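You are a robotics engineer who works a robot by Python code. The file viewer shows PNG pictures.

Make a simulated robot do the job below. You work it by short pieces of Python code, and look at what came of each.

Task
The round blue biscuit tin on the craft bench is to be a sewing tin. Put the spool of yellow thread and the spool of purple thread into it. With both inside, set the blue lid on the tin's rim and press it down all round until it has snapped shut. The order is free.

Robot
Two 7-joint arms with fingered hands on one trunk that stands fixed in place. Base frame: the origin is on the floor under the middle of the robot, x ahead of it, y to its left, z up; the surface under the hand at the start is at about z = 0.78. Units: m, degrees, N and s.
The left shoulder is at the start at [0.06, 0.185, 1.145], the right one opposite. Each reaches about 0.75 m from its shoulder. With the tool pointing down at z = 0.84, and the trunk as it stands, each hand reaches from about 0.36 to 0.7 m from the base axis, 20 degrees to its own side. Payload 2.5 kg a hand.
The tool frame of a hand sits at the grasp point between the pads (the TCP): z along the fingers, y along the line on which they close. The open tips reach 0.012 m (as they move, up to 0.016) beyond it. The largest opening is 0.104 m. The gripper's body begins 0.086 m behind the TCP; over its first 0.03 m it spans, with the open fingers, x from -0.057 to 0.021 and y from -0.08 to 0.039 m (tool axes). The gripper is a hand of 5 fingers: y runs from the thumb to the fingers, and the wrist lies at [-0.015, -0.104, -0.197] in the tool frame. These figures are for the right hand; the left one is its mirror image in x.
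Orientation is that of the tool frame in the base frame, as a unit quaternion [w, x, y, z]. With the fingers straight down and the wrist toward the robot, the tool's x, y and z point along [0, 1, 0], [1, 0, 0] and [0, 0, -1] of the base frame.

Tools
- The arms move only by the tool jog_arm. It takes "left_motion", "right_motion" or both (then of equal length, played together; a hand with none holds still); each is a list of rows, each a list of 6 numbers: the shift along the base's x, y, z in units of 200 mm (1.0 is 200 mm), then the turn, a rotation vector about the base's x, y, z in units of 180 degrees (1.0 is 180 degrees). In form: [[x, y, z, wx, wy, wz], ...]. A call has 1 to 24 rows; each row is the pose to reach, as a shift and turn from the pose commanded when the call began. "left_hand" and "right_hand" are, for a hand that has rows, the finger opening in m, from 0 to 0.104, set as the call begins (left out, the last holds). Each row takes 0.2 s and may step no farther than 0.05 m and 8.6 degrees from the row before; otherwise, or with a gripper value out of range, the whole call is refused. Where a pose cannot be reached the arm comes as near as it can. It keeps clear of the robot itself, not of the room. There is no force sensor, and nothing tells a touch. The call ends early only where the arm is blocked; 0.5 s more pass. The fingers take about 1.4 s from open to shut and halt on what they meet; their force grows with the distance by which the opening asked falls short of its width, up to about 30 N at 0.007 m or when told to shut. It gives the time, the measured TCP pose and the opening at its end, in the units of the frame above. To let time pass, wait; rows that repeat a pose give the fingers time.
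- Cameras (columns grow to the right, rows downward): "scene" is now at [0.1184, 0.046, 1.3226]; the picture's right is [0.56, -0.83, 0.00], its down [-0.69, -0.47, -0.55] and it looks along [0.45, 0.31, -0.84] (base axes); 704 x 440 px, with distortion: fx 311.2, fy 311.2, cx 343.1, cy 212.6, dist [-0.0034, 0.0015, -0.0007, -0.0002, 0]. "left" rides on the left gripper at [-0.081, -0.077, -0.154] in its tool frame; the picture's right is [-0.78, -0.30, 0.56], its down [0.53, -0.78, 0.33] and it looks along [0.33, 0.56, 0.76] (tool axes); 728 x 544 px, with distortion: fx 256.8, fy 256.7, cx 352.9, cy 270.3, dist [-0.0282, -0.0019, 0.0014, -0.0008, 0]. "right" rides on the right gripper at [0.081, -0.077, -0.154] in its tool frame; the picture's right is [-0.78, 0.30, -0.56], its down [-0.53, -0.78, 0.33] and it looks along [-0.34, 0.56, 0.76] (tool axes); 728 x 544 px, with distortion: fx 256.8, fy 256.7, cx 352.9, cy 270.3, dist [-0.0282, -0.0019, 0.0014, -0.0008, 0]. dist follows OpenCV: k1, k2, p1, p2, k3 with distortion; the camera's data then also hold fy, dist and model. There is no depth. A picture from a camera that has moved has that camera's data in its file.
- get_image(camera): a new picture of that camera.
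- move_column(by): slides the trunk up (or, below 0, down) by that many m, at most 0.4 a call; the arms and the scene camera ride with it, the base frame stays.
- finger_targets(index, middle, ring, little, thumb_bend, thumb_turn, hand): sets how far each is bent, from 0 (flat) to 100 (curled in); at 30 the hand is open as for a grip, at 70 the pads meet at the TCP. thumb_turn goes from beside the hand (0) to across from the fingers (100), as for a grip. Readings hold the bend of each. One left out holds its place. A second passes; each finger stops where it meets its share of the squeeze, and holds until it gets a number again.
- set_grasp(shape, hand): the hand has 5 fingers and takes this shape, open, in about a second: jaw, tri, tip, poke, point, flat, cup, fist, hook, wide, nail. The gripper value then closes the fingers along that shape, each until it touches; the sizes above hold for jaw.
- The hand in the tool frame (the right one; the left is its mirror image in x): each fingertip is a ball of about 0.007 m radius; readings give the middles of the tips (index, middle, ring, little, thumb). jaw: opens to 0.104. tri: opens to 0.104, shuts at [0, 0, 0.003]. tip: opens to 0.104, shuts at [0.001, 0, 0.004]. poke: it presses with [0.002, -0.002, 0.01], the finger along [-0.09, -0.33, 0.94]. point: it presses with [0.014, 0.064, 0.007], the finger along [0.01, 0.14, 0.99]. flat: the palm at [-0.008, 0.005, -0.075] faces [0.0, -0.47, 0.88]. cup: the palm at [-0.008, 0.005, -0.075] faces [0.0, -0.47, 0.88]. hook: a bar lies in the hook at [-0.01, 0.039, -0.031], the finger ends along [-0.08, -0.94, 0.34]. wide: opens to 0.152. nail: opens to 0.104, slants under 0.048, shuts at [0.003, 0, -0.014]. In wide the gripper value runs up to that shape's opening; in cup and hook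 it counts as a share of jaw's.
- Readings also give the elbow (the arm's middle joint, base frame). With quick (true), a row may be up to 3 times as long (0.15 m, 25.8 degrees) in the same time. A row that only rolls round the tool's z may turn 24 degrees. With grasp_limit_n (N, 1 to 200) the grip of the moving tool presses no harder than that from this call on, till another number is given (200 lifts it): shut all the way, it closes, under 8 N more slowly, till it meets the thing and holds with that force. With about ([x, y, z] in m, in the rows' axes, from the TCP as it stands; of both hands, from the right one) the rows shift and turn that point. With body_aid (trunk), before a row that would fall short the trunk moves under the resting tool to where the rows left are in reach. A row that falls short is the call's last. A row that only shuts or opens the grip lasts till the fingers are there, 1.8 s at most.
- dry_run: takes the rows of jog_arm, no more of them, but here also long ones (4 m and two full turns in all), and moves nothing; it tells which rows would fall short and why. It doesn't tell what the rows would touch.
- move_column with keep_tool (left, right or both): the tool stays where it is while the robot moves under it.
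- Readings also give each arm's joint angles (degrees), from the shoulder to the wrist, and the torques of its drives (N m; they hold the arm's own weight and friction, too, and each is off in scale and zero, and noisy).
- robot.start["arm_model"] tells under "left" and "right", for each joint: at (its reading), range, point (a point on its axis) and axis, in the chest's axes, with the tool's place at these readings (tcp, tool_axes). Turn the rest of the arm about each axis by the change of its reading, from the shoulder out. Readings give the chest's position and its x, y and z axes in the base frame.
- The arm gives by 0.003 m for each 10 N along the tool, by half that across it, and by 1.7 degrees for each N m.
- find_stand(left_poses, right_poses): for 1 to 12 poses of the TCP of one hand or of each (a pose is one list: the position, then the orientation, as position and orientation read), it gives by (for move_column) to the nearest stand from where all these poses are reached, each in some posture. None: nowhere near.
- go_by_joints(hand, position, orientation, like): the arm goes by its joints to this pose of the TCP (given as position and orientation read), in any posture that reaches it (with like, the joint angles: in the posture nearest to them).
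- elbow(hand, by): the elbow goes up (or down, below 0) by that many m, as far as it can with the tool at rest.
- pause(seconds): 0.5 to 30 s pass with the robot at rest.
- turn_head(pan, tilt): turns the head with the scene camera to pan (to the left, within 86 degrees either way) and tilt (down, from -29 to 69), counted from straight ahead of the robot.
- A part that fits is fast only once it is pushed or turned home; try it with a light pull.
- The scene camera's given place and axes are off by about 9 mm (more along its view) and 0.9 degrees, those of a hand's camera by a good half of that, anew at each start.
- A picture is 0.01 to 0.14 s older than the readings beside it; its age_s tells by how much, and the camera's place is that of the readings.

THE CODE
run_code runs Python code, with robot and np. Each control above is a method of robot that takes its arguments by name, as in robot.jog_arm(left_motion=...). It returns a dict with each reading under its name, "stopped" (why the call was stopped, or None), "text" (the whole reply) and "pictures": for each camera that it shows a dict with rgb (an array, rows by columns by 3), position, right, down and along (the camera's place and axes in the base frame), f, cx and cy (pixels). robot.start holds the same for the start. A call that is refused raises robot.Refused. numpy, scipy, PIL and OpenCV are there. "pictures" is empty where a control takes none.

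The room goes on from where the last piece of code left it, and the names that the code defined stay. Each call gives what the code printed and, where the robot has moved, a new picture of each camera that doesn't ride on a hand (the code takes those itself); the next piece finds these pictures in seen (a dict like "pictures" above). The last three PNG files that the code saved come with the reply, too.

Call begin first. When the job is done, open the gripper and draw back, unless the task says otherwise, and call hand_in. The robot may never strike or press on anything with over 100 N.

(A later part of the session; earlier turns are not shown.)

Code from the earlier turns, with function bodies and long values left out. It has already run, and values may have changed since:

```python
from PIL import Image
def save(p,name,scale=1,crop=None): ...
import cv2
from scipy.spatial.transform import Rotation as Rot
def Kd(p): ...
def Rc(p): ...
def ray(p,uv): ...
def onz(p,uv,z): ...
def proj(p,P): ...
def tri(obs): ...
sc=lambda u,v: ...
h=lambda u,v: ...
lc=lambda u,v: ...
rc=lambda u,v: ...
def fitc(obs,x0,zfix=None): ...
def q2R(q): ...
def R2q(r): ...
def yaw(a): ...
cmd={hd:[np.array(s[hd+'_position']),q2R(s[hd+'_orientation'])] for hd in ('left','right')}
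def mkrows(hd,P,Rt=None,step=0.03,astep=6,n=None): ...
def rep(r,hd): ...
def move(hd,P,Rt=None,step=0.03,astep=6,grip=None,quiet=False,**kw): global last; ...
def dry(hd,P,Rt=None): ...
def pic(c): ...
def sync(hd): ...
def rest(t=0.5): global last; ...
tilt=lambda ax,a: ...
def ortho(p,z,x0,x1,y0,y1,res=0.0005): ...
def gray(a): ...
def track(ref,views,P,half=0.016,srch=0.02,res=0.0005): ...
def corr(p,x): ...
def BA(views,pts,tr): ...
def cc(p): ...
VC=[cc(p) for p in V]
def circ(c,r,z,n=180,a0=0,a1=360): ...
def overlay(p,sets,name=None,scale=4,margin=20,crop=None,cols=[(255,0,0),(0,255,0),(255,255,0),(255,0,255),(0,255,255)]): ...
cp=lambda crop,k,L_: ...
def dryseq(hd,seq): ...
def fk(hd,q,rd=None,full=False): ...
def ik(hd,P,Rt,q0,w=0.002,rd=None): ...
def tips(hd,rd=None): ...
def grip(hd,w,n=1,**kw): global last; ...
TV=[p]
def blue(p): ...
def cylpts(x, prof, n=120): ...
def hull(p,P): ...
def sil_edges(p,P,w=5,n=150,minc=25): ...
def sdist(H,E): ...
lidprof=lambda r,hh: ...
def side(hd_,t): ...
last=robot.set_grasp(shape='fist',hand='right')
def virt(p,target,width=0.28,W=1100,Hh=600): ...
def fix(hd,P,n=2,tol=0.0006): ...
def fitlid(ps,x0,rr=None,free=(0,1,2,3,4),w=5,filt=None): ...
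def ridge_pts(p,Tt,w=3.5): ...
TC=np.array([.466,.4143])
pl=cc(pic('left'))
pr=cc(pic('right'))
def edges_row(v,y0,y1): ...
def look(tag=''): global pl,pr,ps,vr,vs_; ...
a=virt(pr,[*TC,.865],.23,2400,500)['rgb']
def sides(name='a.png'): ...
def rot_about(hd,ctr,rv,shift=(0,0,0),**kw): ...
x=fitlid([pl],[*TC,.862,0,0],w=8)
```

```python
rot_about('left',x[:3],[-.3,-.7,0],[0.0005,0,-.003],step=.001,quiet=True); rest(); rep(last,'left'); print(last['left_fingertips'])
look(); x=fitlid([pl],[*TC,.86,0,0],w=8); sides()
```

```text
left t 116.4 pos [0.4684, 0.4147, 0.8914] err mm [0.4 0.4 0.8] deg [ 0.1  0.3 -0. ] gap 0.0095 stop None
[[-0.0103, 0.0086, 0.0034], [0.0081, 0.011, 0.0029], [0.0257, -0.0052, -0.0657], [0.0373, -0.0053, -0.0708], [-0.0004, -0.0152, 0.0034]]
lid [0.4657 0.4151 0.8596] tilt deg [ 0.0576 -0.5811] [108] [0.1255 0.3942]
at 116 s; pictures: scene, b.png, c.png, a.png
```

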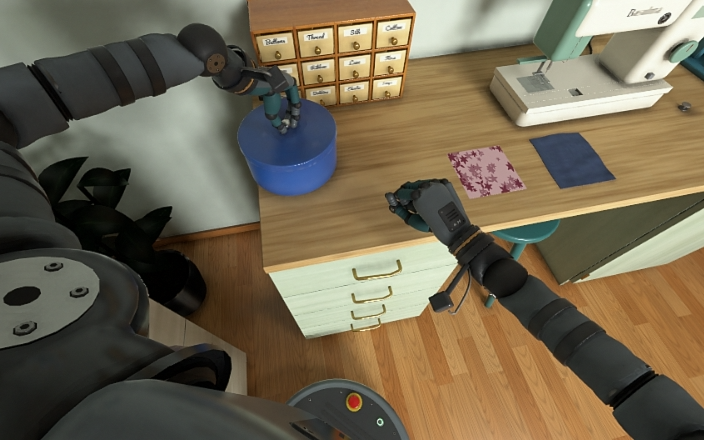

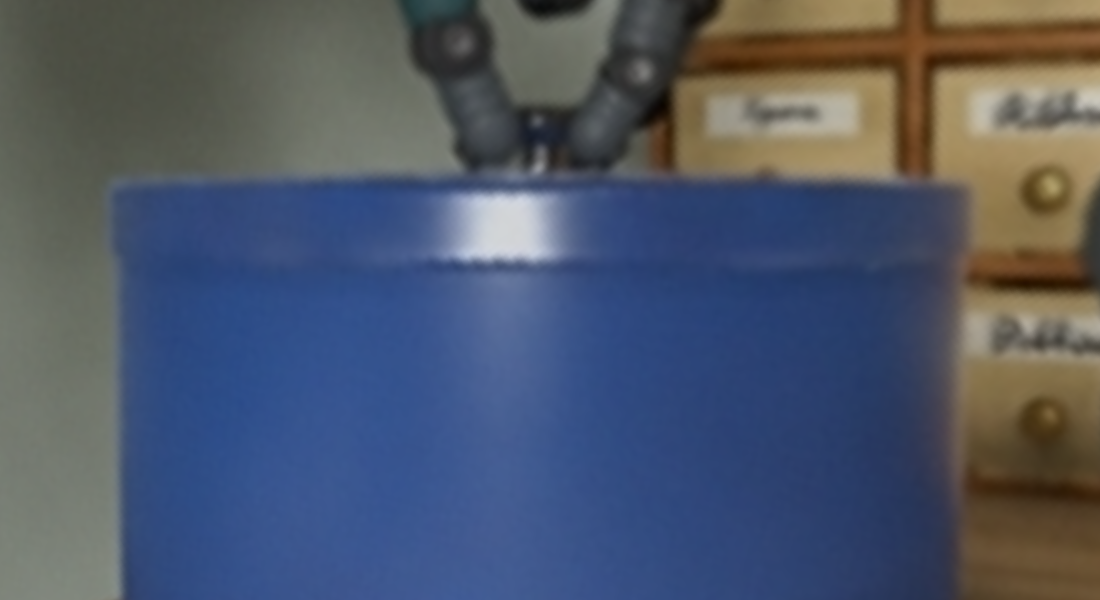

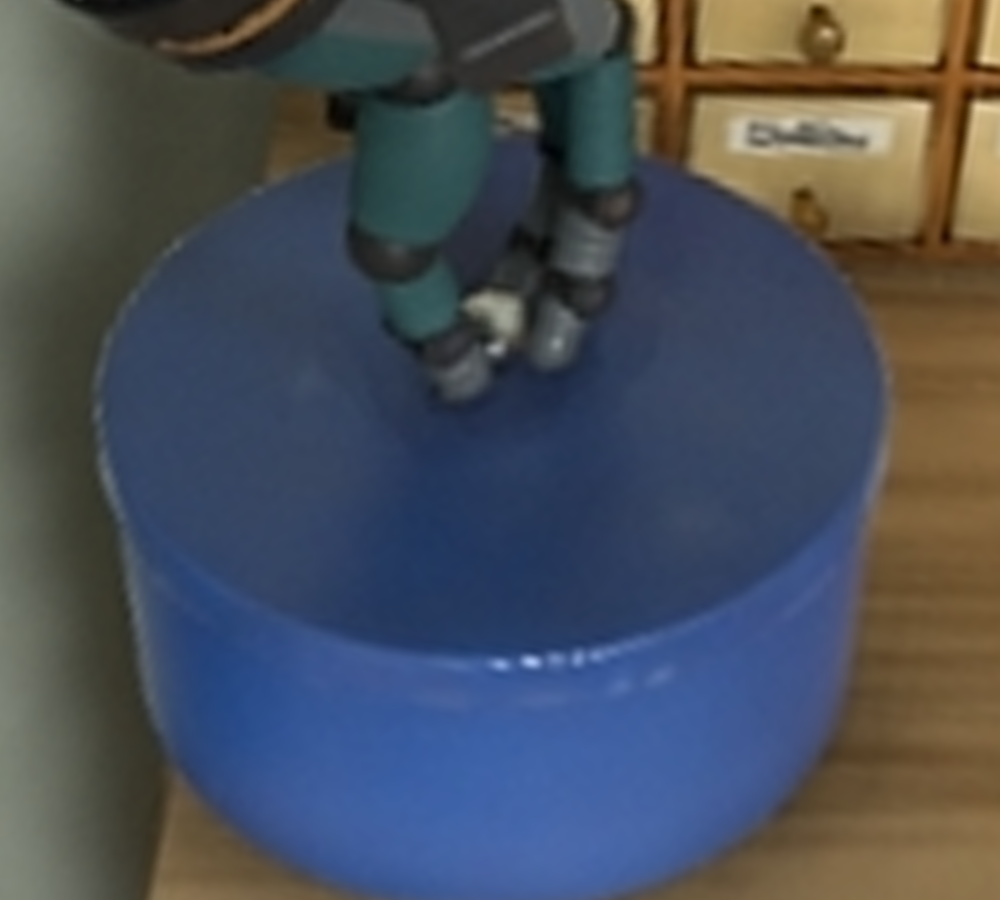

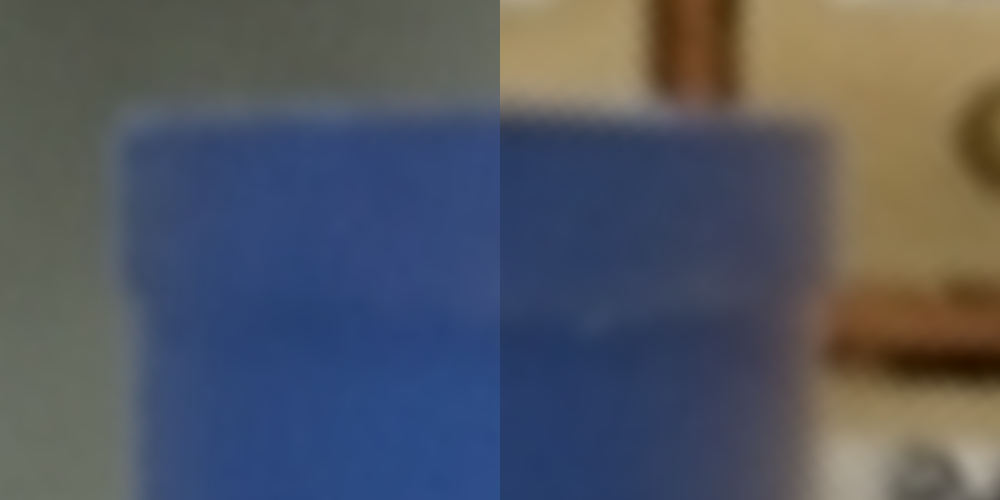

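```python
def topy(v,cols=((135,165),(300,340),(620,645),(925,950))):
    o=[]
    for a,b in cols:
        A=v['rgb'][:330,a:b].astype(float).mean(1); bl=A[:,2]-(A[:,0]+A[:,1])/2
        k=np.where(bl>18)[0]; k=k[k>120]; o.append(int(k.min()))
    return o
print(topy(vr))
move('left',cmd['left'][0]+[0,0,-.003],step=.001,quiet=True); rest(); rep(last,'left')
look(); print(topy(vr)); x=fitlid([pl],[*TC,.858,0,0],w=8)
grip('left',0.04); rest(); rep(last,'left')
look(); print(topy(vr)); x=fitlid([pl],[*TC,.858,0,0],w=8); sides()
```

```text
[180, 177, 177, 194]
left t 117.9 pos [0.467, 0.4141, 0.8872] err mm [-1.  -0.2 -0.4] deg [ 0.1  0.3 -0. ] gap 0.0108 stop None
[200, 192, 188, 200]
lid [0.4672 0.4149 0.8567] tilt deg [-0.8675 -1.2303] [115] [0.1306 0.4404]
left t 119.4 pos [0.467, 0.4141, 0.8877] err mm [-1.  -0.2  0.1] deg [0.3 0.4 0. ] gap 0.0408 stop None
left t 119.9 pos [0.467, 0.414, 0.8876] err mm [-1.  -0.3 -0. ] deg [0.3 0.2 0. ] gap 0.0408 stop None
[227, 226, 230, 244]
lid [0.4664 0.4147 0.8497] tilt deg [-0.0145 -0.6405] [117] [0.149  0.5789]
at 120 s; pictures: scene, b.png, c.png, a.png
```

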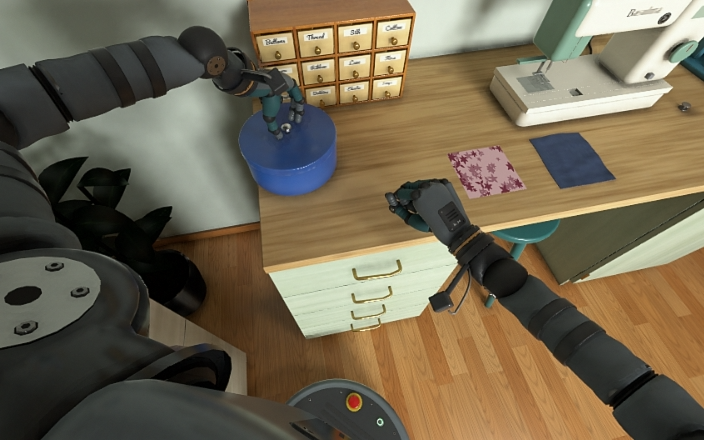

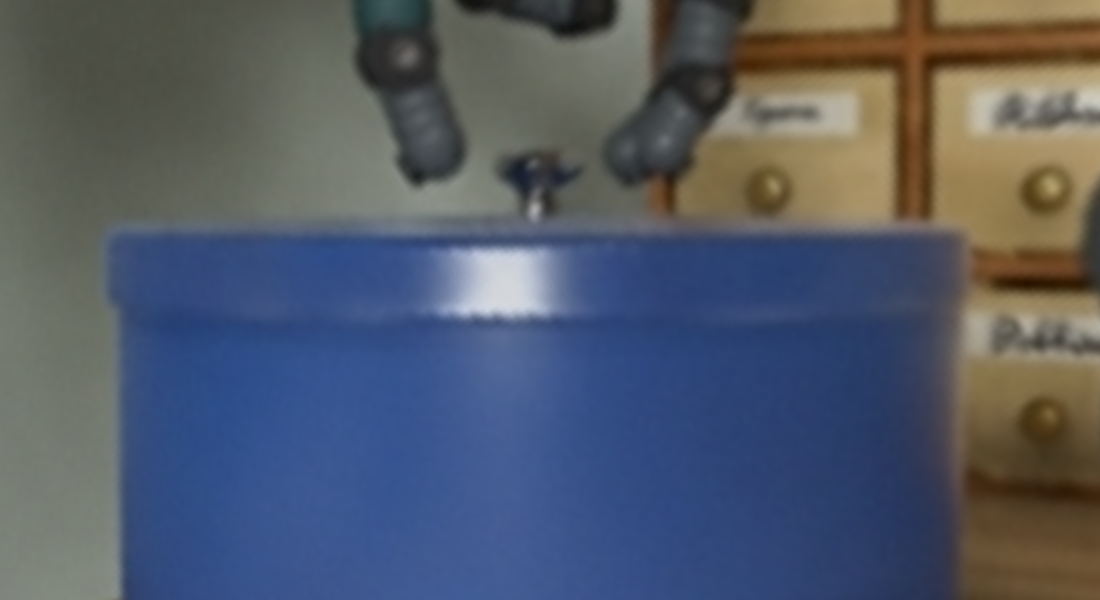

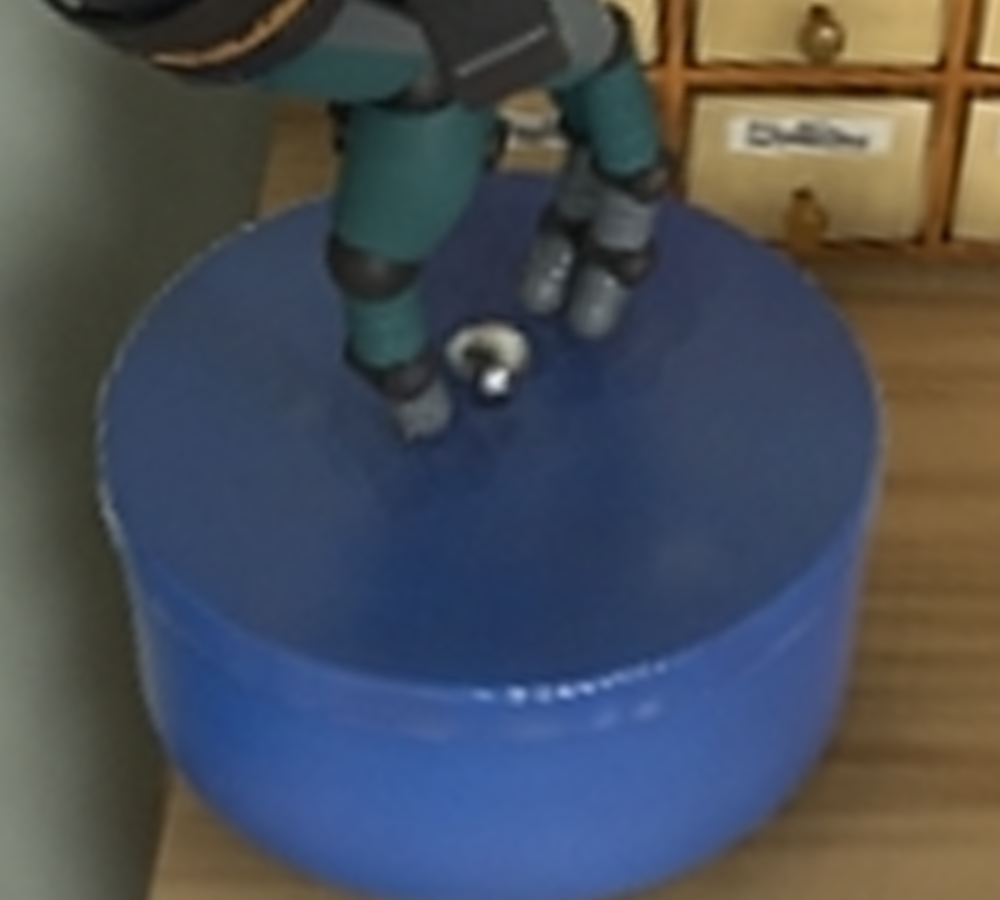

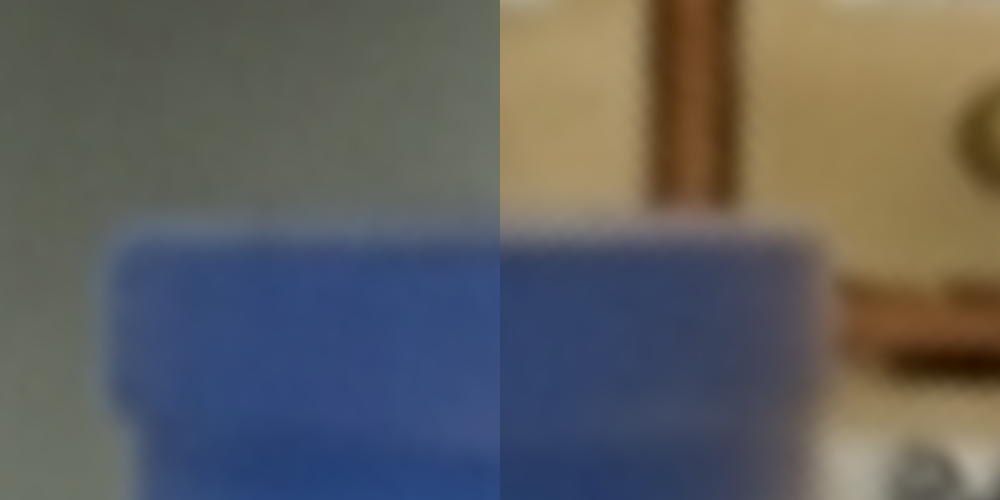

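```python
PR0=pr; VR0=vr
move('left',[*TC,.95],yaw(0),step=.015)
last=robot.set_grasp(shape='fist',hand='left'); print(last['left_fingertips'],last['left_bend'])
ims=[]
for q in (VC[0],VC[1],VC[7],TV[2]):
    o=ortho(q,.781,.25,.65,.25,.60,.0007).copy()
    for P_ in circ(TC,.0965,0,90): cv2.circle(o,(int((P_[0]-.25)/.0007),int((P_[1]-.25)/.0007)),1,(255,0,0),-1)
    ims.append(o)
Image.fromarray(np.vstack([np.hstack(ims[:2]),np.hstack(ims[2:])])).save('a.png'); print(ims[0].shape)
rest(); pl=cc(pic('left')); pr=cc(pic('right')); save(pl,'c.png',1.5); save(virt(pr,[*TC,.92],.26,1100,800),'b.png')
```

```text
left t 121.3 pos [0.4644, 0.4141, 0.9509] err mm [-1.6 -0.2  0.9] deg [-0.2  0.2 -0.2] gap 0.0408 stop None
[[-0.0065, -0.0053, -0.0568], [0.0106, -0.008, -0.0524], [0.0247, -0.0097, -0.0603], [0.0382, -0.0099, -0.062], [-0.0212, 0.0211, -0.0203]] [99.0, 97.0, 98.0, 96.0, 89.0, 63.0]
(500, 572, 3)
at 123 s; pictures: scene, a.png, c.png, b.png
```

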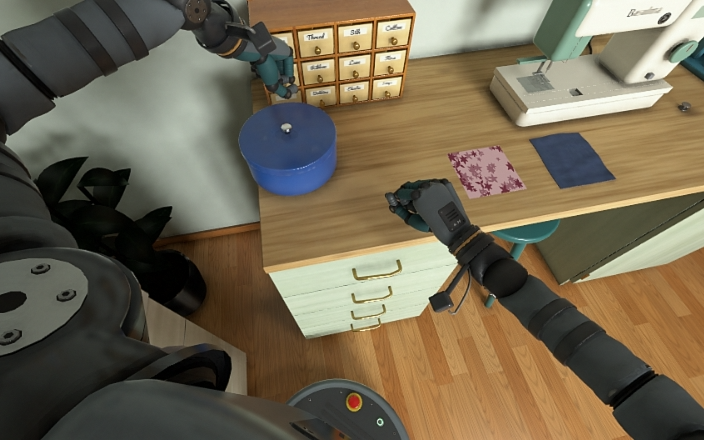

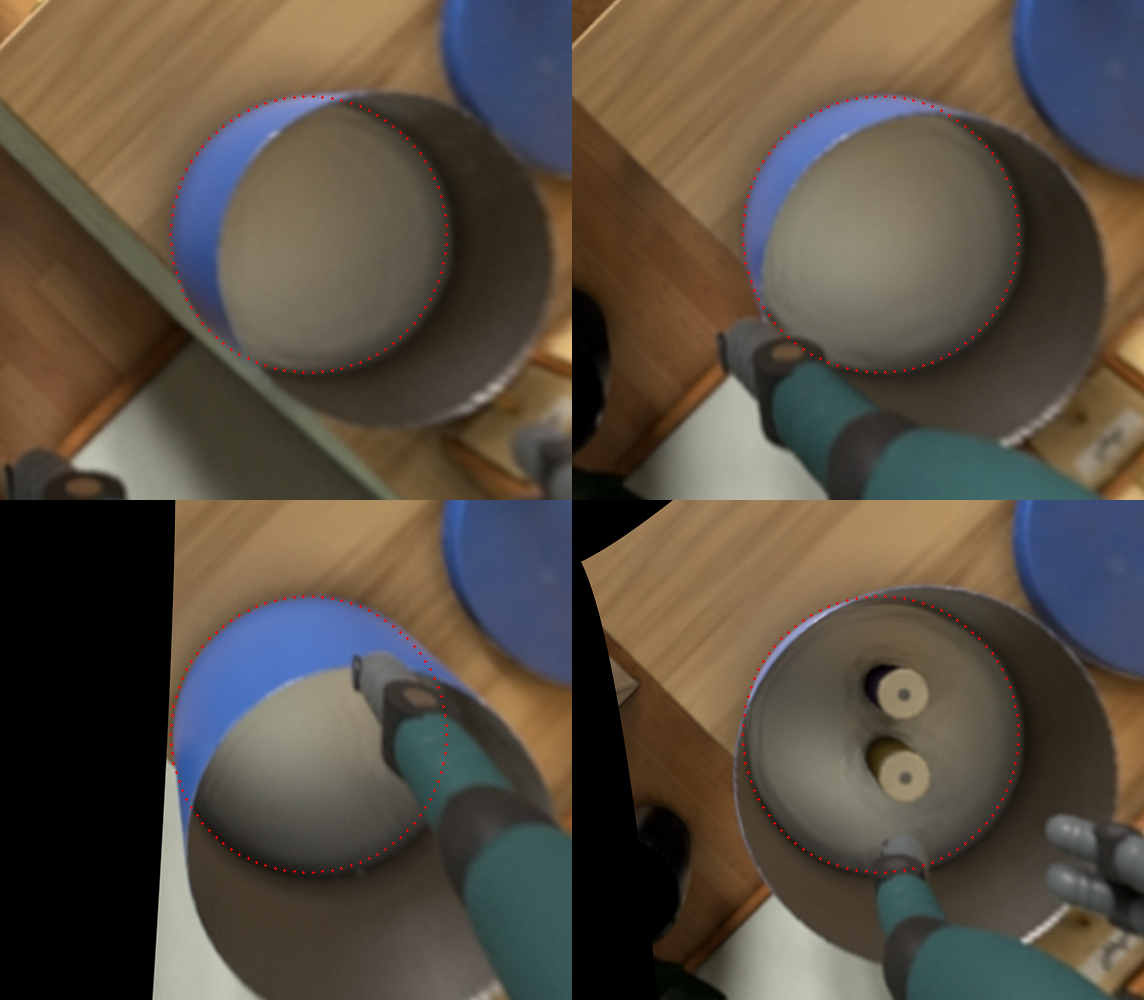

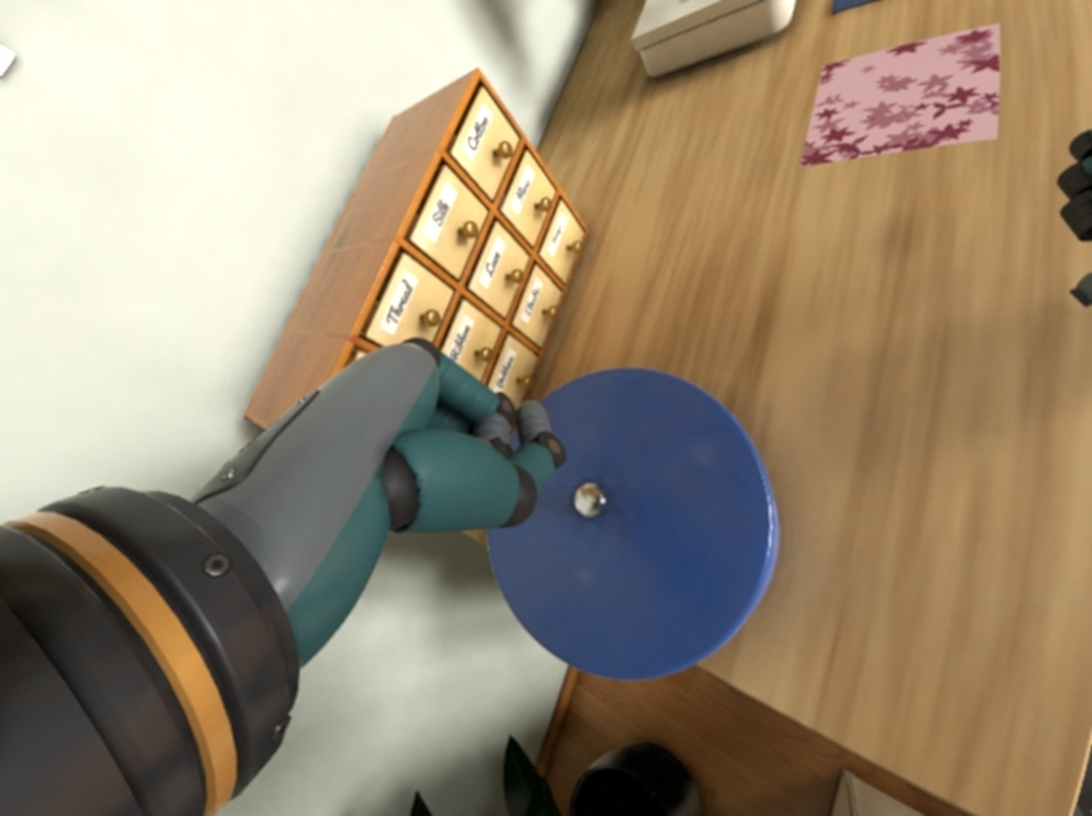

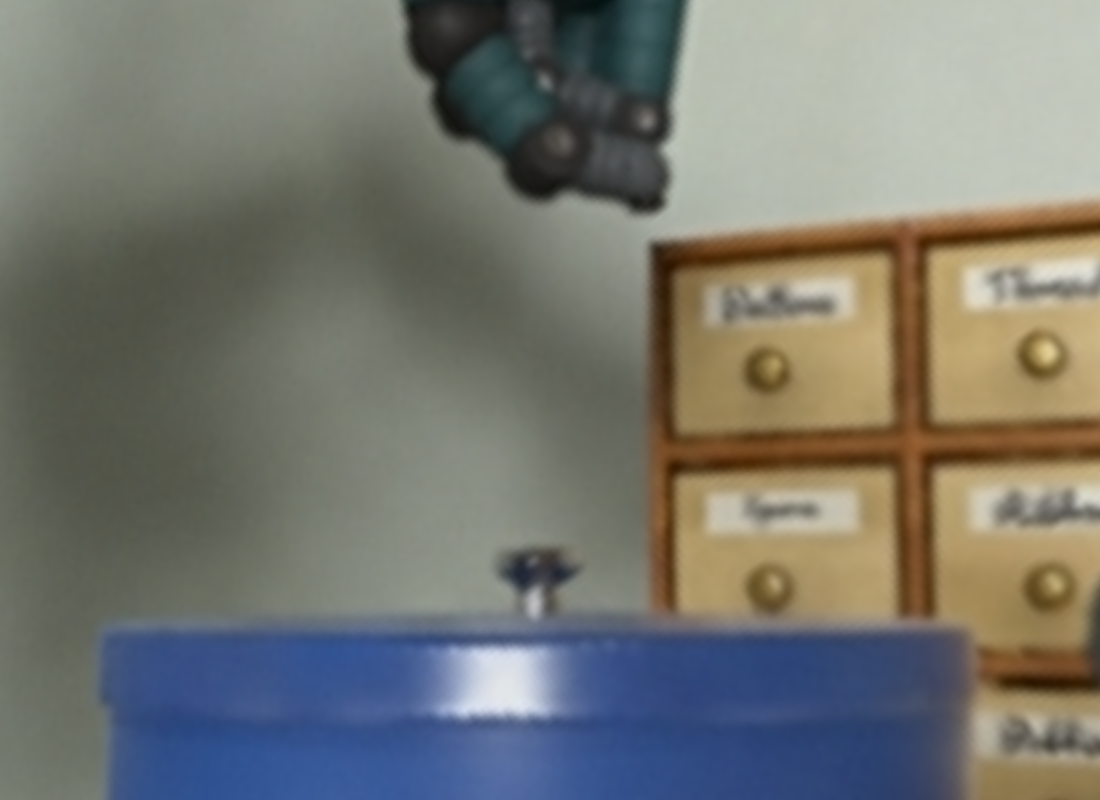

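```python
last=robot.set_grasp(shape='poke',hand='left'); print(last['left_fingertips'],last['left_bend'])
def lidh(p=None):
    p=p or cc(pic('right')); v=virt(p,[*TC,.85],.26); A=v['rgb'].astype(float); o=[]
    for a,b in ((130,190),(250,330),(380,430),(700,780),(900,950)):
        c=A[:,a:b].mean(1); bl=c[:,2]-(c[:,0]+c[:,1])/2; hi=bl[255:275].mean(); lo=bl[200:210].mean(); mid=(hi+lo)/2
        k=205+np.where(bl[205:280]>mid)[0][0]; o.append(k-1+(mid-bl[k-1])/(bl[k]-bl[k-1]))
    return np.round(np.array(o),1)
rest(); print('ref',lidh(PR0),lidh())
def at(ang,r_): return TC+r_*np.array([np.cos(np.radians(ang)),np.sin(np.radians(ang))])+[.002,.002]
xy=at(-47,.08)
move('left',[*xy,.90]); move('left',[*xy,.882],step=.006); rest(); t0=np.array(last['left_joint torques']); print(tips('left')[0],t0)
for z in (.877,.873,.869):
    move('left',[*xy,z],step=.002,quiet=True); rest(); rep(last,'left'); print(last['left_fingertips'][0],tips('left')[0],np.array(last['left_joint torques'])-t0,lidh())
look()
```

```text
[[-0.0009, 0.0059, 0.0048], [0.0098, -0.0043, -0.0437], [0.0253, -0.0075, -0.0517], [0.0378, -0.0084, -0.0555], [-0.012, 0.0012, -0.0381]] [66.0, 91.0, 92.0, 92.0, 100.0, 92.0]
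ref [229.5 231.  231.9 229.2 227. ] [229.2 230.8 230.2 229.3 227.2]
left t 126.9 pos [0.5207, 0.3585, 0.9004] err mm [-1.9  0.7  0.4] deg [-0.1  0.1 -0.2] gap 0.0002 stop None
left t 128.1 pos [0.5231, 0.3577, 0.8813] err mm [ 0.5 -0.1 -0.7] deg [-0.1  0.1 -0.2] gap 0.0002 stop None
[0.524  0.3558 0.8785] [ 7.78  4.3   5.69  0.88 -0.24  0.71  0.06]
left t 129.9 pos [0.5221, 0.3593, 0.8781] err mm [-0.5  1.5  1.1] deg [-0.1  0.1 -0.1] gap 0.0002 stop None
[-0.002, 0.001, 0.0029] [0.5231 0.3573 0.8752] [-0.5  -0.59 -0.18 -0.1   0.1   0.1  -0.04] [229.4 230.9 230.1 227.9 229.4]
left t 131.5 pos [0.5253, 0.3581, 0.8762] err mm [2.7 0.3 3.2] deg [-0.2 -0.2 -0.2] gap 0.0002 stop None
[-0.0036, -0.001, 0.0024] [0.5243 0.3545 0.8738] [-2.64 -0.37 -2.15  0.26  0.27 -0.67 -0.03] [229.2 230.8 231.  228.2 227.4]
left t 133.1 pos [0.5274, 0.3574, 0.8755] err mm [ 4.8 -0.4  6.5] deg [-0.4 -0.7 -0. ] gap 0.0002 stop None
[-0.0039, -0.005, 0.0006] [0.5224 0.3535 0.8749] [-4.78 -0.15 -3.56  0.12  0.36 -1.36 -0.14] [228.9 230.7 231.2 228.8 229. ]
at 133 s; pictures: scene, b.png, c.png
```

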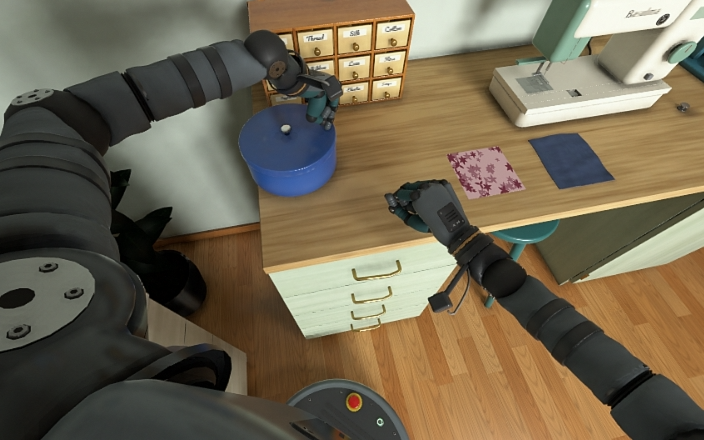

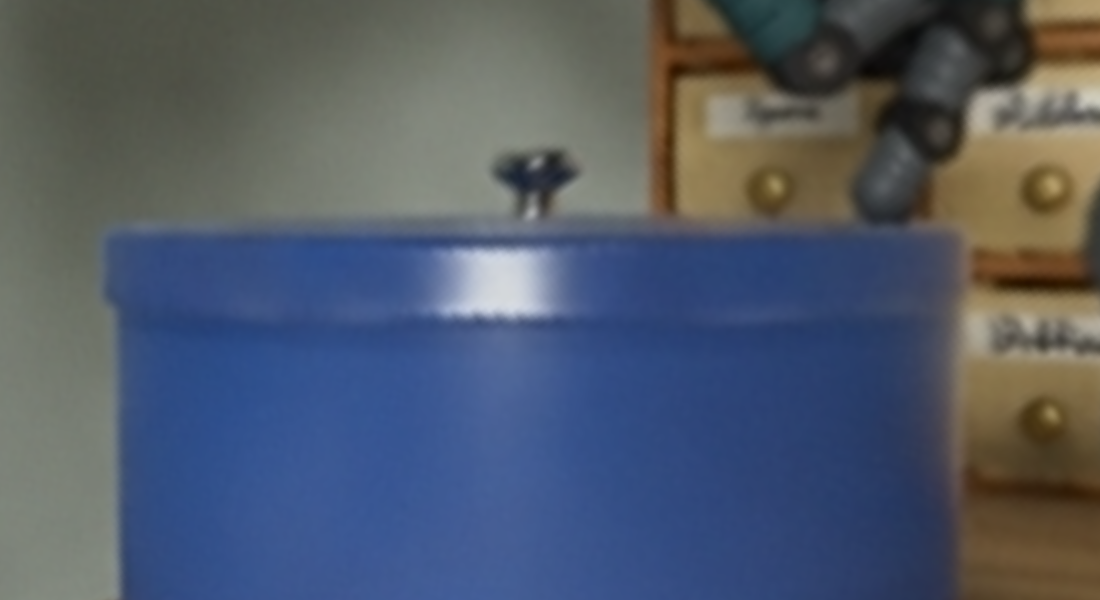

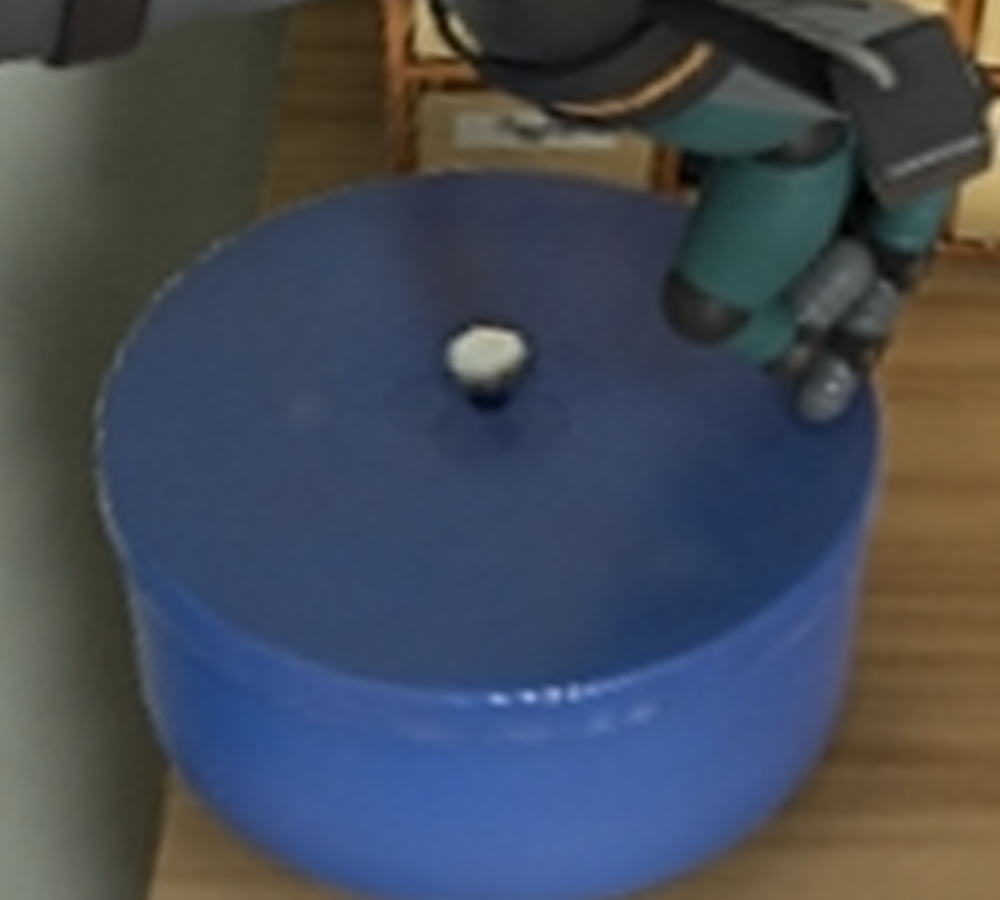

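```python
def force(hd,rd,t0):
    q=np.array(rd[hd+'_joint angles']); J=[]
    for i in range(7):
        d=np.zeros(7); d[i]=.1; J.append((fk(hd,q+d,rd)[0]-fk(hd,q-d,rd)[0])/np.radians(.2))
    return np.round(-np.linalg.lstsq(np.array(J),np.array(rd[hd+'_joint torques'])-t0,rcond=None)[0],1)
print(force('left',last,t0))
move('left',[*xy,.885],step=.004); move('left',[*TC,.94])
last=robot.set_grasp(shape='fist',hand='left')
last=robot.finger_targets(hand='left',thumb_bend=25,thumb_turn=10); print(last['left_fingertips'],last['left_bend'])
last=robot.finger_targets(hand='left',index=100,middle=100,ring=100,little=100); print(last['left_fingertips'],last['left_bend'])
rest(); rep(last,'left'); pl=cc(pic('left')); pr=cc(pic('right')); save(pl,'c.png',1.5); v=virt(pr,[*TC,.94],.26,1100,900); 
overlay(v,[np.array([[*TC,z] for z in np.arange(.87,1.0,.01)]),tips('left')],'b.png',scale=1,crop=(0,0,1100,900)); print(lidh())
```

```text
[5.  0.7 7. ]
left t 134.4 pos [0.5224, 0.3583, 0.8831] err mm [-0.2  0.5 -1.9] deg [ 0.1 -0.1 -0.2] gap 0.0002 stop None
left t 135.7 pos [0.4661, 0.4131, 0.9391] err mm [ 0.1 -1.2 -0.9] deg [ 0.1 -0.1 -0.2] gap 0.0002 stop None
[[-0.0062, -0.0044, -0.0582], [0.0097, -0.0073, -0.058], [0.024, -0.0103, -0.062], [0.037, -0.0096, -0.0667], [-0.0502, -0.0458, -0.0065]] [100.0, 100.0, 100.0, 99.0, 33.0, 66.0]
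[[-0.0062, -0.0044, -0.0582], [0.0097, -0.0073, -0.058], [0.024, -0.0103, -0.062], [0.0372, -0.0088, -0.0671], [-0.0724, -0.0588, -0.0231]] [100.0, 100.0, 100.0, 100.0, 35.0, 50.0]
left t 140.4 pos [0.464, 0.4124, 0.9392] err mm [-2.  -1.9 -0.8] deg [-0.1 -0.1 -0.2] gap 0.0789 stop None
b.png crop (0, 0, 1100, 900) scale 1
[229.2 230.9 230.8 229.5 227. ]
at 140 s; pictures: scene, c.png, b.png
```

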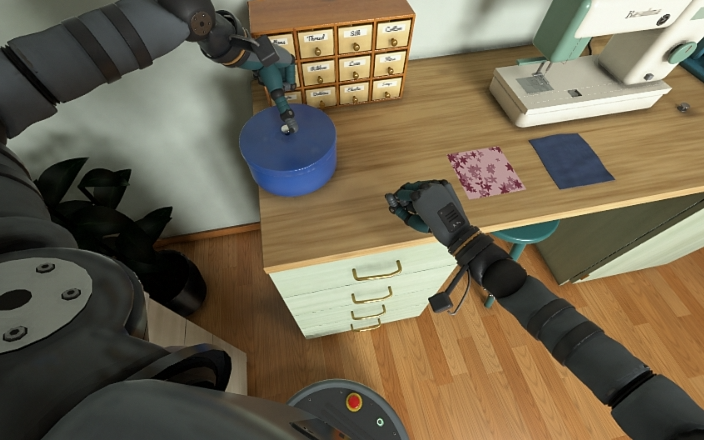

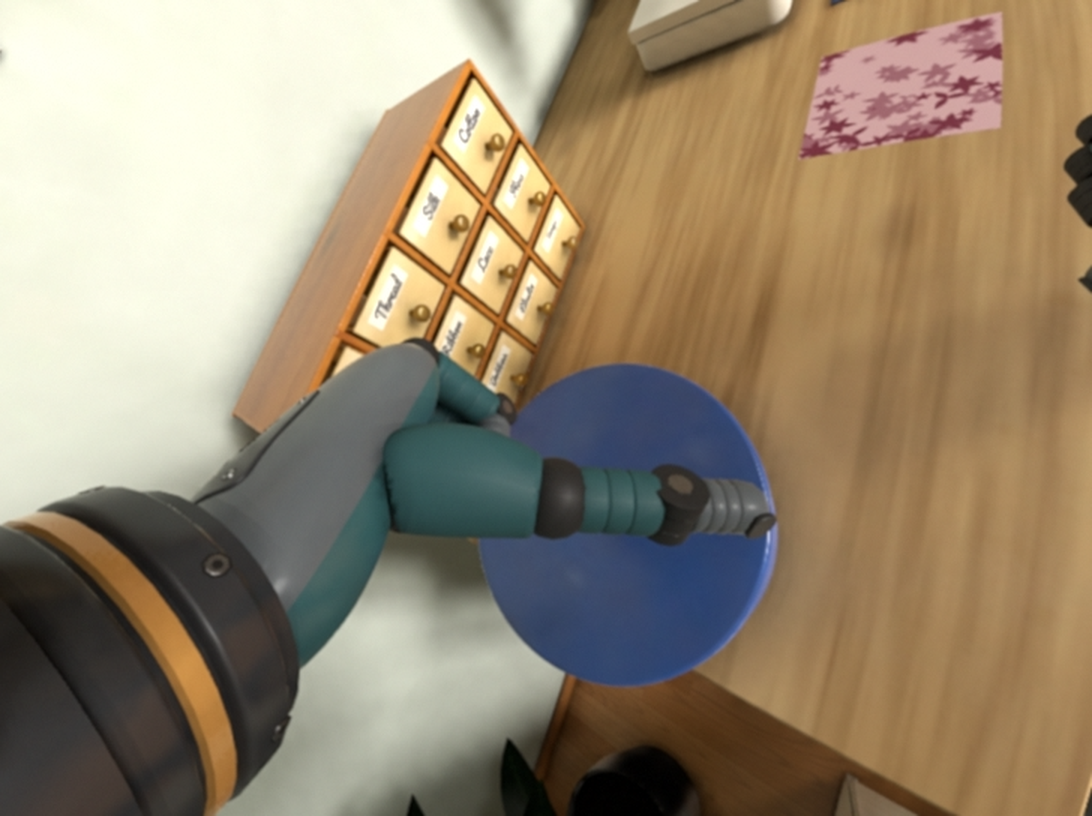

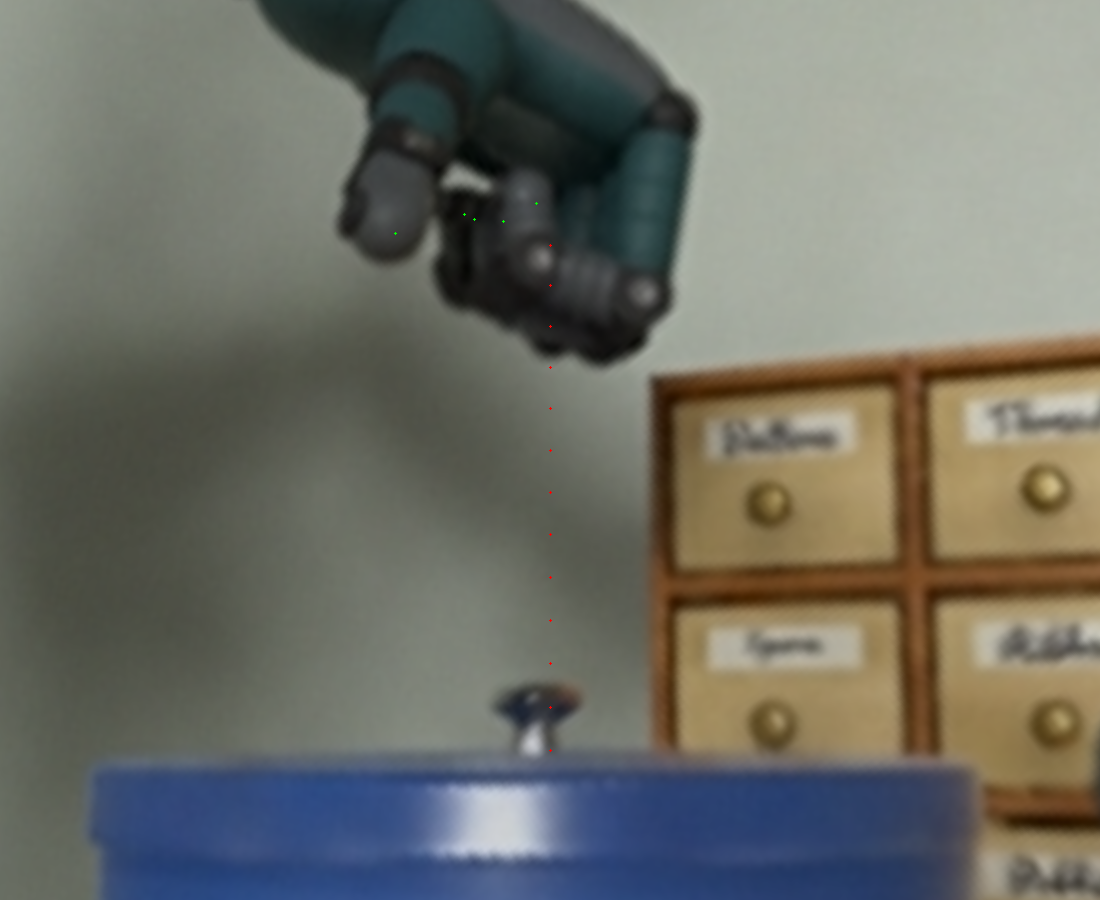

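```python
print(last['left_fingertips'][4],last['left_bend'])
last=robot.finger_targets(hand='left',thumb_bend=25,thumb_turn=0); print(last['left_fingertips'][4],last['left_bend'])
rest(1.5); print(last['left_fingertips'][4],last['left_bend'])
pl=cc(pic('left')); pr=cc(pic('right')); save(pl,'c.png',1.); v=virt(pr,[*TC,.94],.26,1100,900); 
overlay(v,[np.array([[*TC,z] for z in np.arange(.87,1.0,.01)]),tips('left')],'b.png',scale=1,crop=(0,0,1100,900))
```

```text
[-0.0781, -0.0572, -0.0267] [100.0, 100.0, 100.0, 100.0, 28.0, 44.0]
[-0.0972, -0.0466, -0.049] [100.0, 100.0, 100.0, 100.0, 34.0, 25.0]
[-0.1073, -0.0322, -0.0809] [100.0, 100.0, 100.0, 100.0, 29.0, 1.0]
b.png crop (0, 0, 1100, 900) scale 1
at 143 s; pictures: scene, c.png, b.png
```

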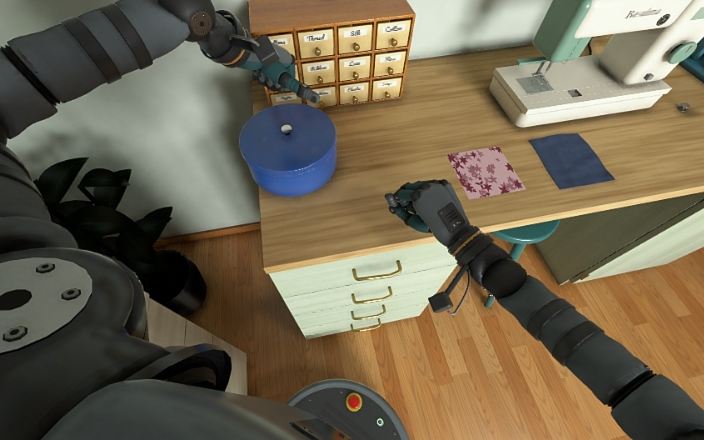

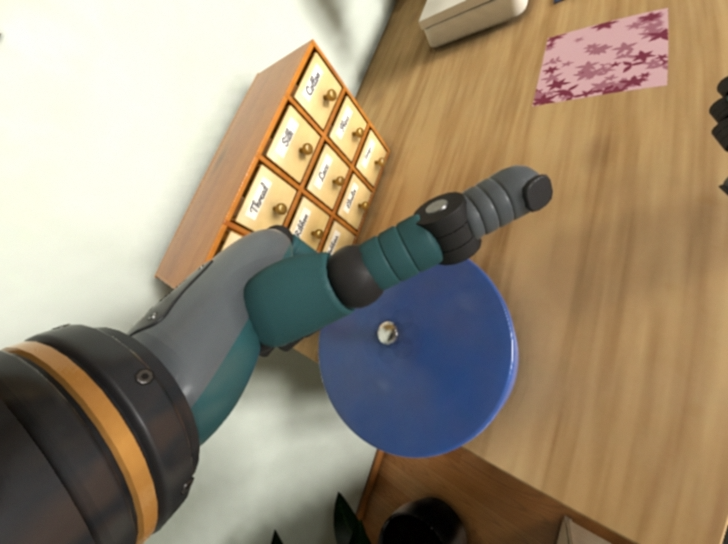

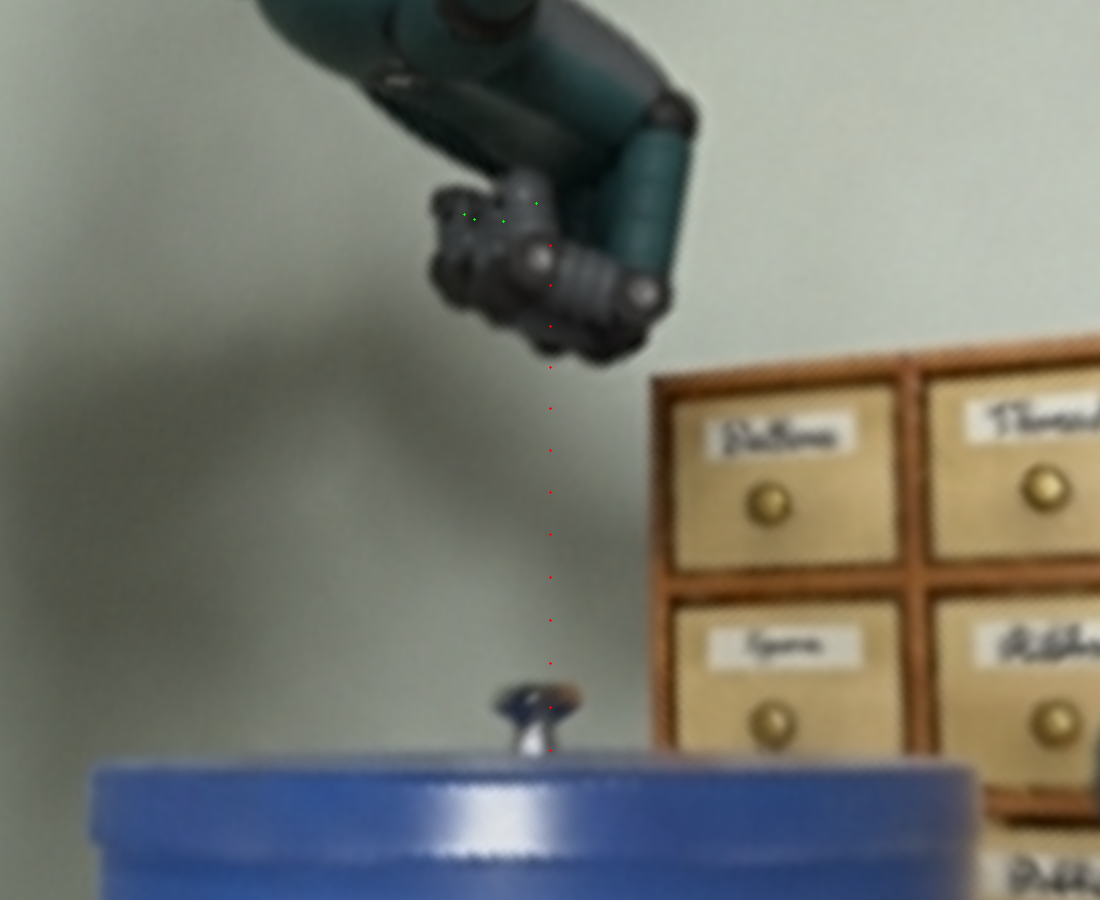

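```python
def kn(ang,r_): return TC+r_*np.array([np.cos(np.radians(ang)),np.sin(np.radians(ang))])-[.020,.009]
xy=kn(-47,.075)
move('left',[*xy,.90],quiet=True); move('left',[*xy,.85],step=.012); rest(); t0=np.array(last['left_joint torques']); print(last['left_bend'])
for z in (.844,.840,.837,.834):
    move('left',[*xy,z],step=.002,quiet=True); rest(); rep(last,'left'); print(last['left_fingertips'][1],force('left',last,t0),np.array(last['left_joint torques'])-t0,lidh())
look()
```

```text
left t 145.6 pos [0.4972, 0.3495, 0.8507] err mm [ 0.1 -0.9  0.7] deg [-0.1 -0.1 -0.2] gap 0.094 stop None
[100.0, 100.0, 100.0, 100.0, 33.0, 1.0]
left t 147.9 pos [0.4968, 0.3514, 0.8446] err mm [-0.3  1.   0.6] deg [-0.1 -0.1 -0.2] gap 0.094 stop None
[0.0097, -0.0073, -0.058] [-0.4  0.1 -0.1] [ 0.41 -0.14 -0.09  0.03 -0.02  0.04  0.02] [229.5 230.9 230.2 230.7 230.2]
left t 149.4 pos [0.4967, 0.3531, 0.8422] err mm [-0.4  2.7  2.2] deg [-0.1 -0.6 -0.2] gap 0.094 stop None
[0.0116, -0.0064, -0.0568] [-1.   1.   4.5] [-1.61 -1.09 -1.5   0.15  0.09 -0.11  0.07] [235.2 236.5 236.8 238.3 236.8]
left t 150.8 pos [0.4991, 0.3503, 0.8426] err mm [ 2.  -0.1  5.6] deg [-0. -1. -0.] gap 0.094 stop None
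[0.0095, -0.0057, -0.0581] [-4.3 -0.3 10.4] [-3.13 -1.44 -2.83 -1.06 -0.04 -0.51  0.05] [234.9 236.7 237.  239.1 239.4]
left t 151.9 pos [0.4997, 0.3485, 0.8417] err mm [ 2.6 -1.9  7.7] deg [ 0.2 -1.2 -0.3] gap 0.094 stop None
[0.0076, -0.0091, -0.0573] [ 0.8 -1.1 10.4] [-4.85 -0.23 -4.09 -1.05  0.28 -1.06 -0.03] [234.8 236.1 235.8 238.5 240.2]
at 152 s; pictures: scene, b.png, c.png
```

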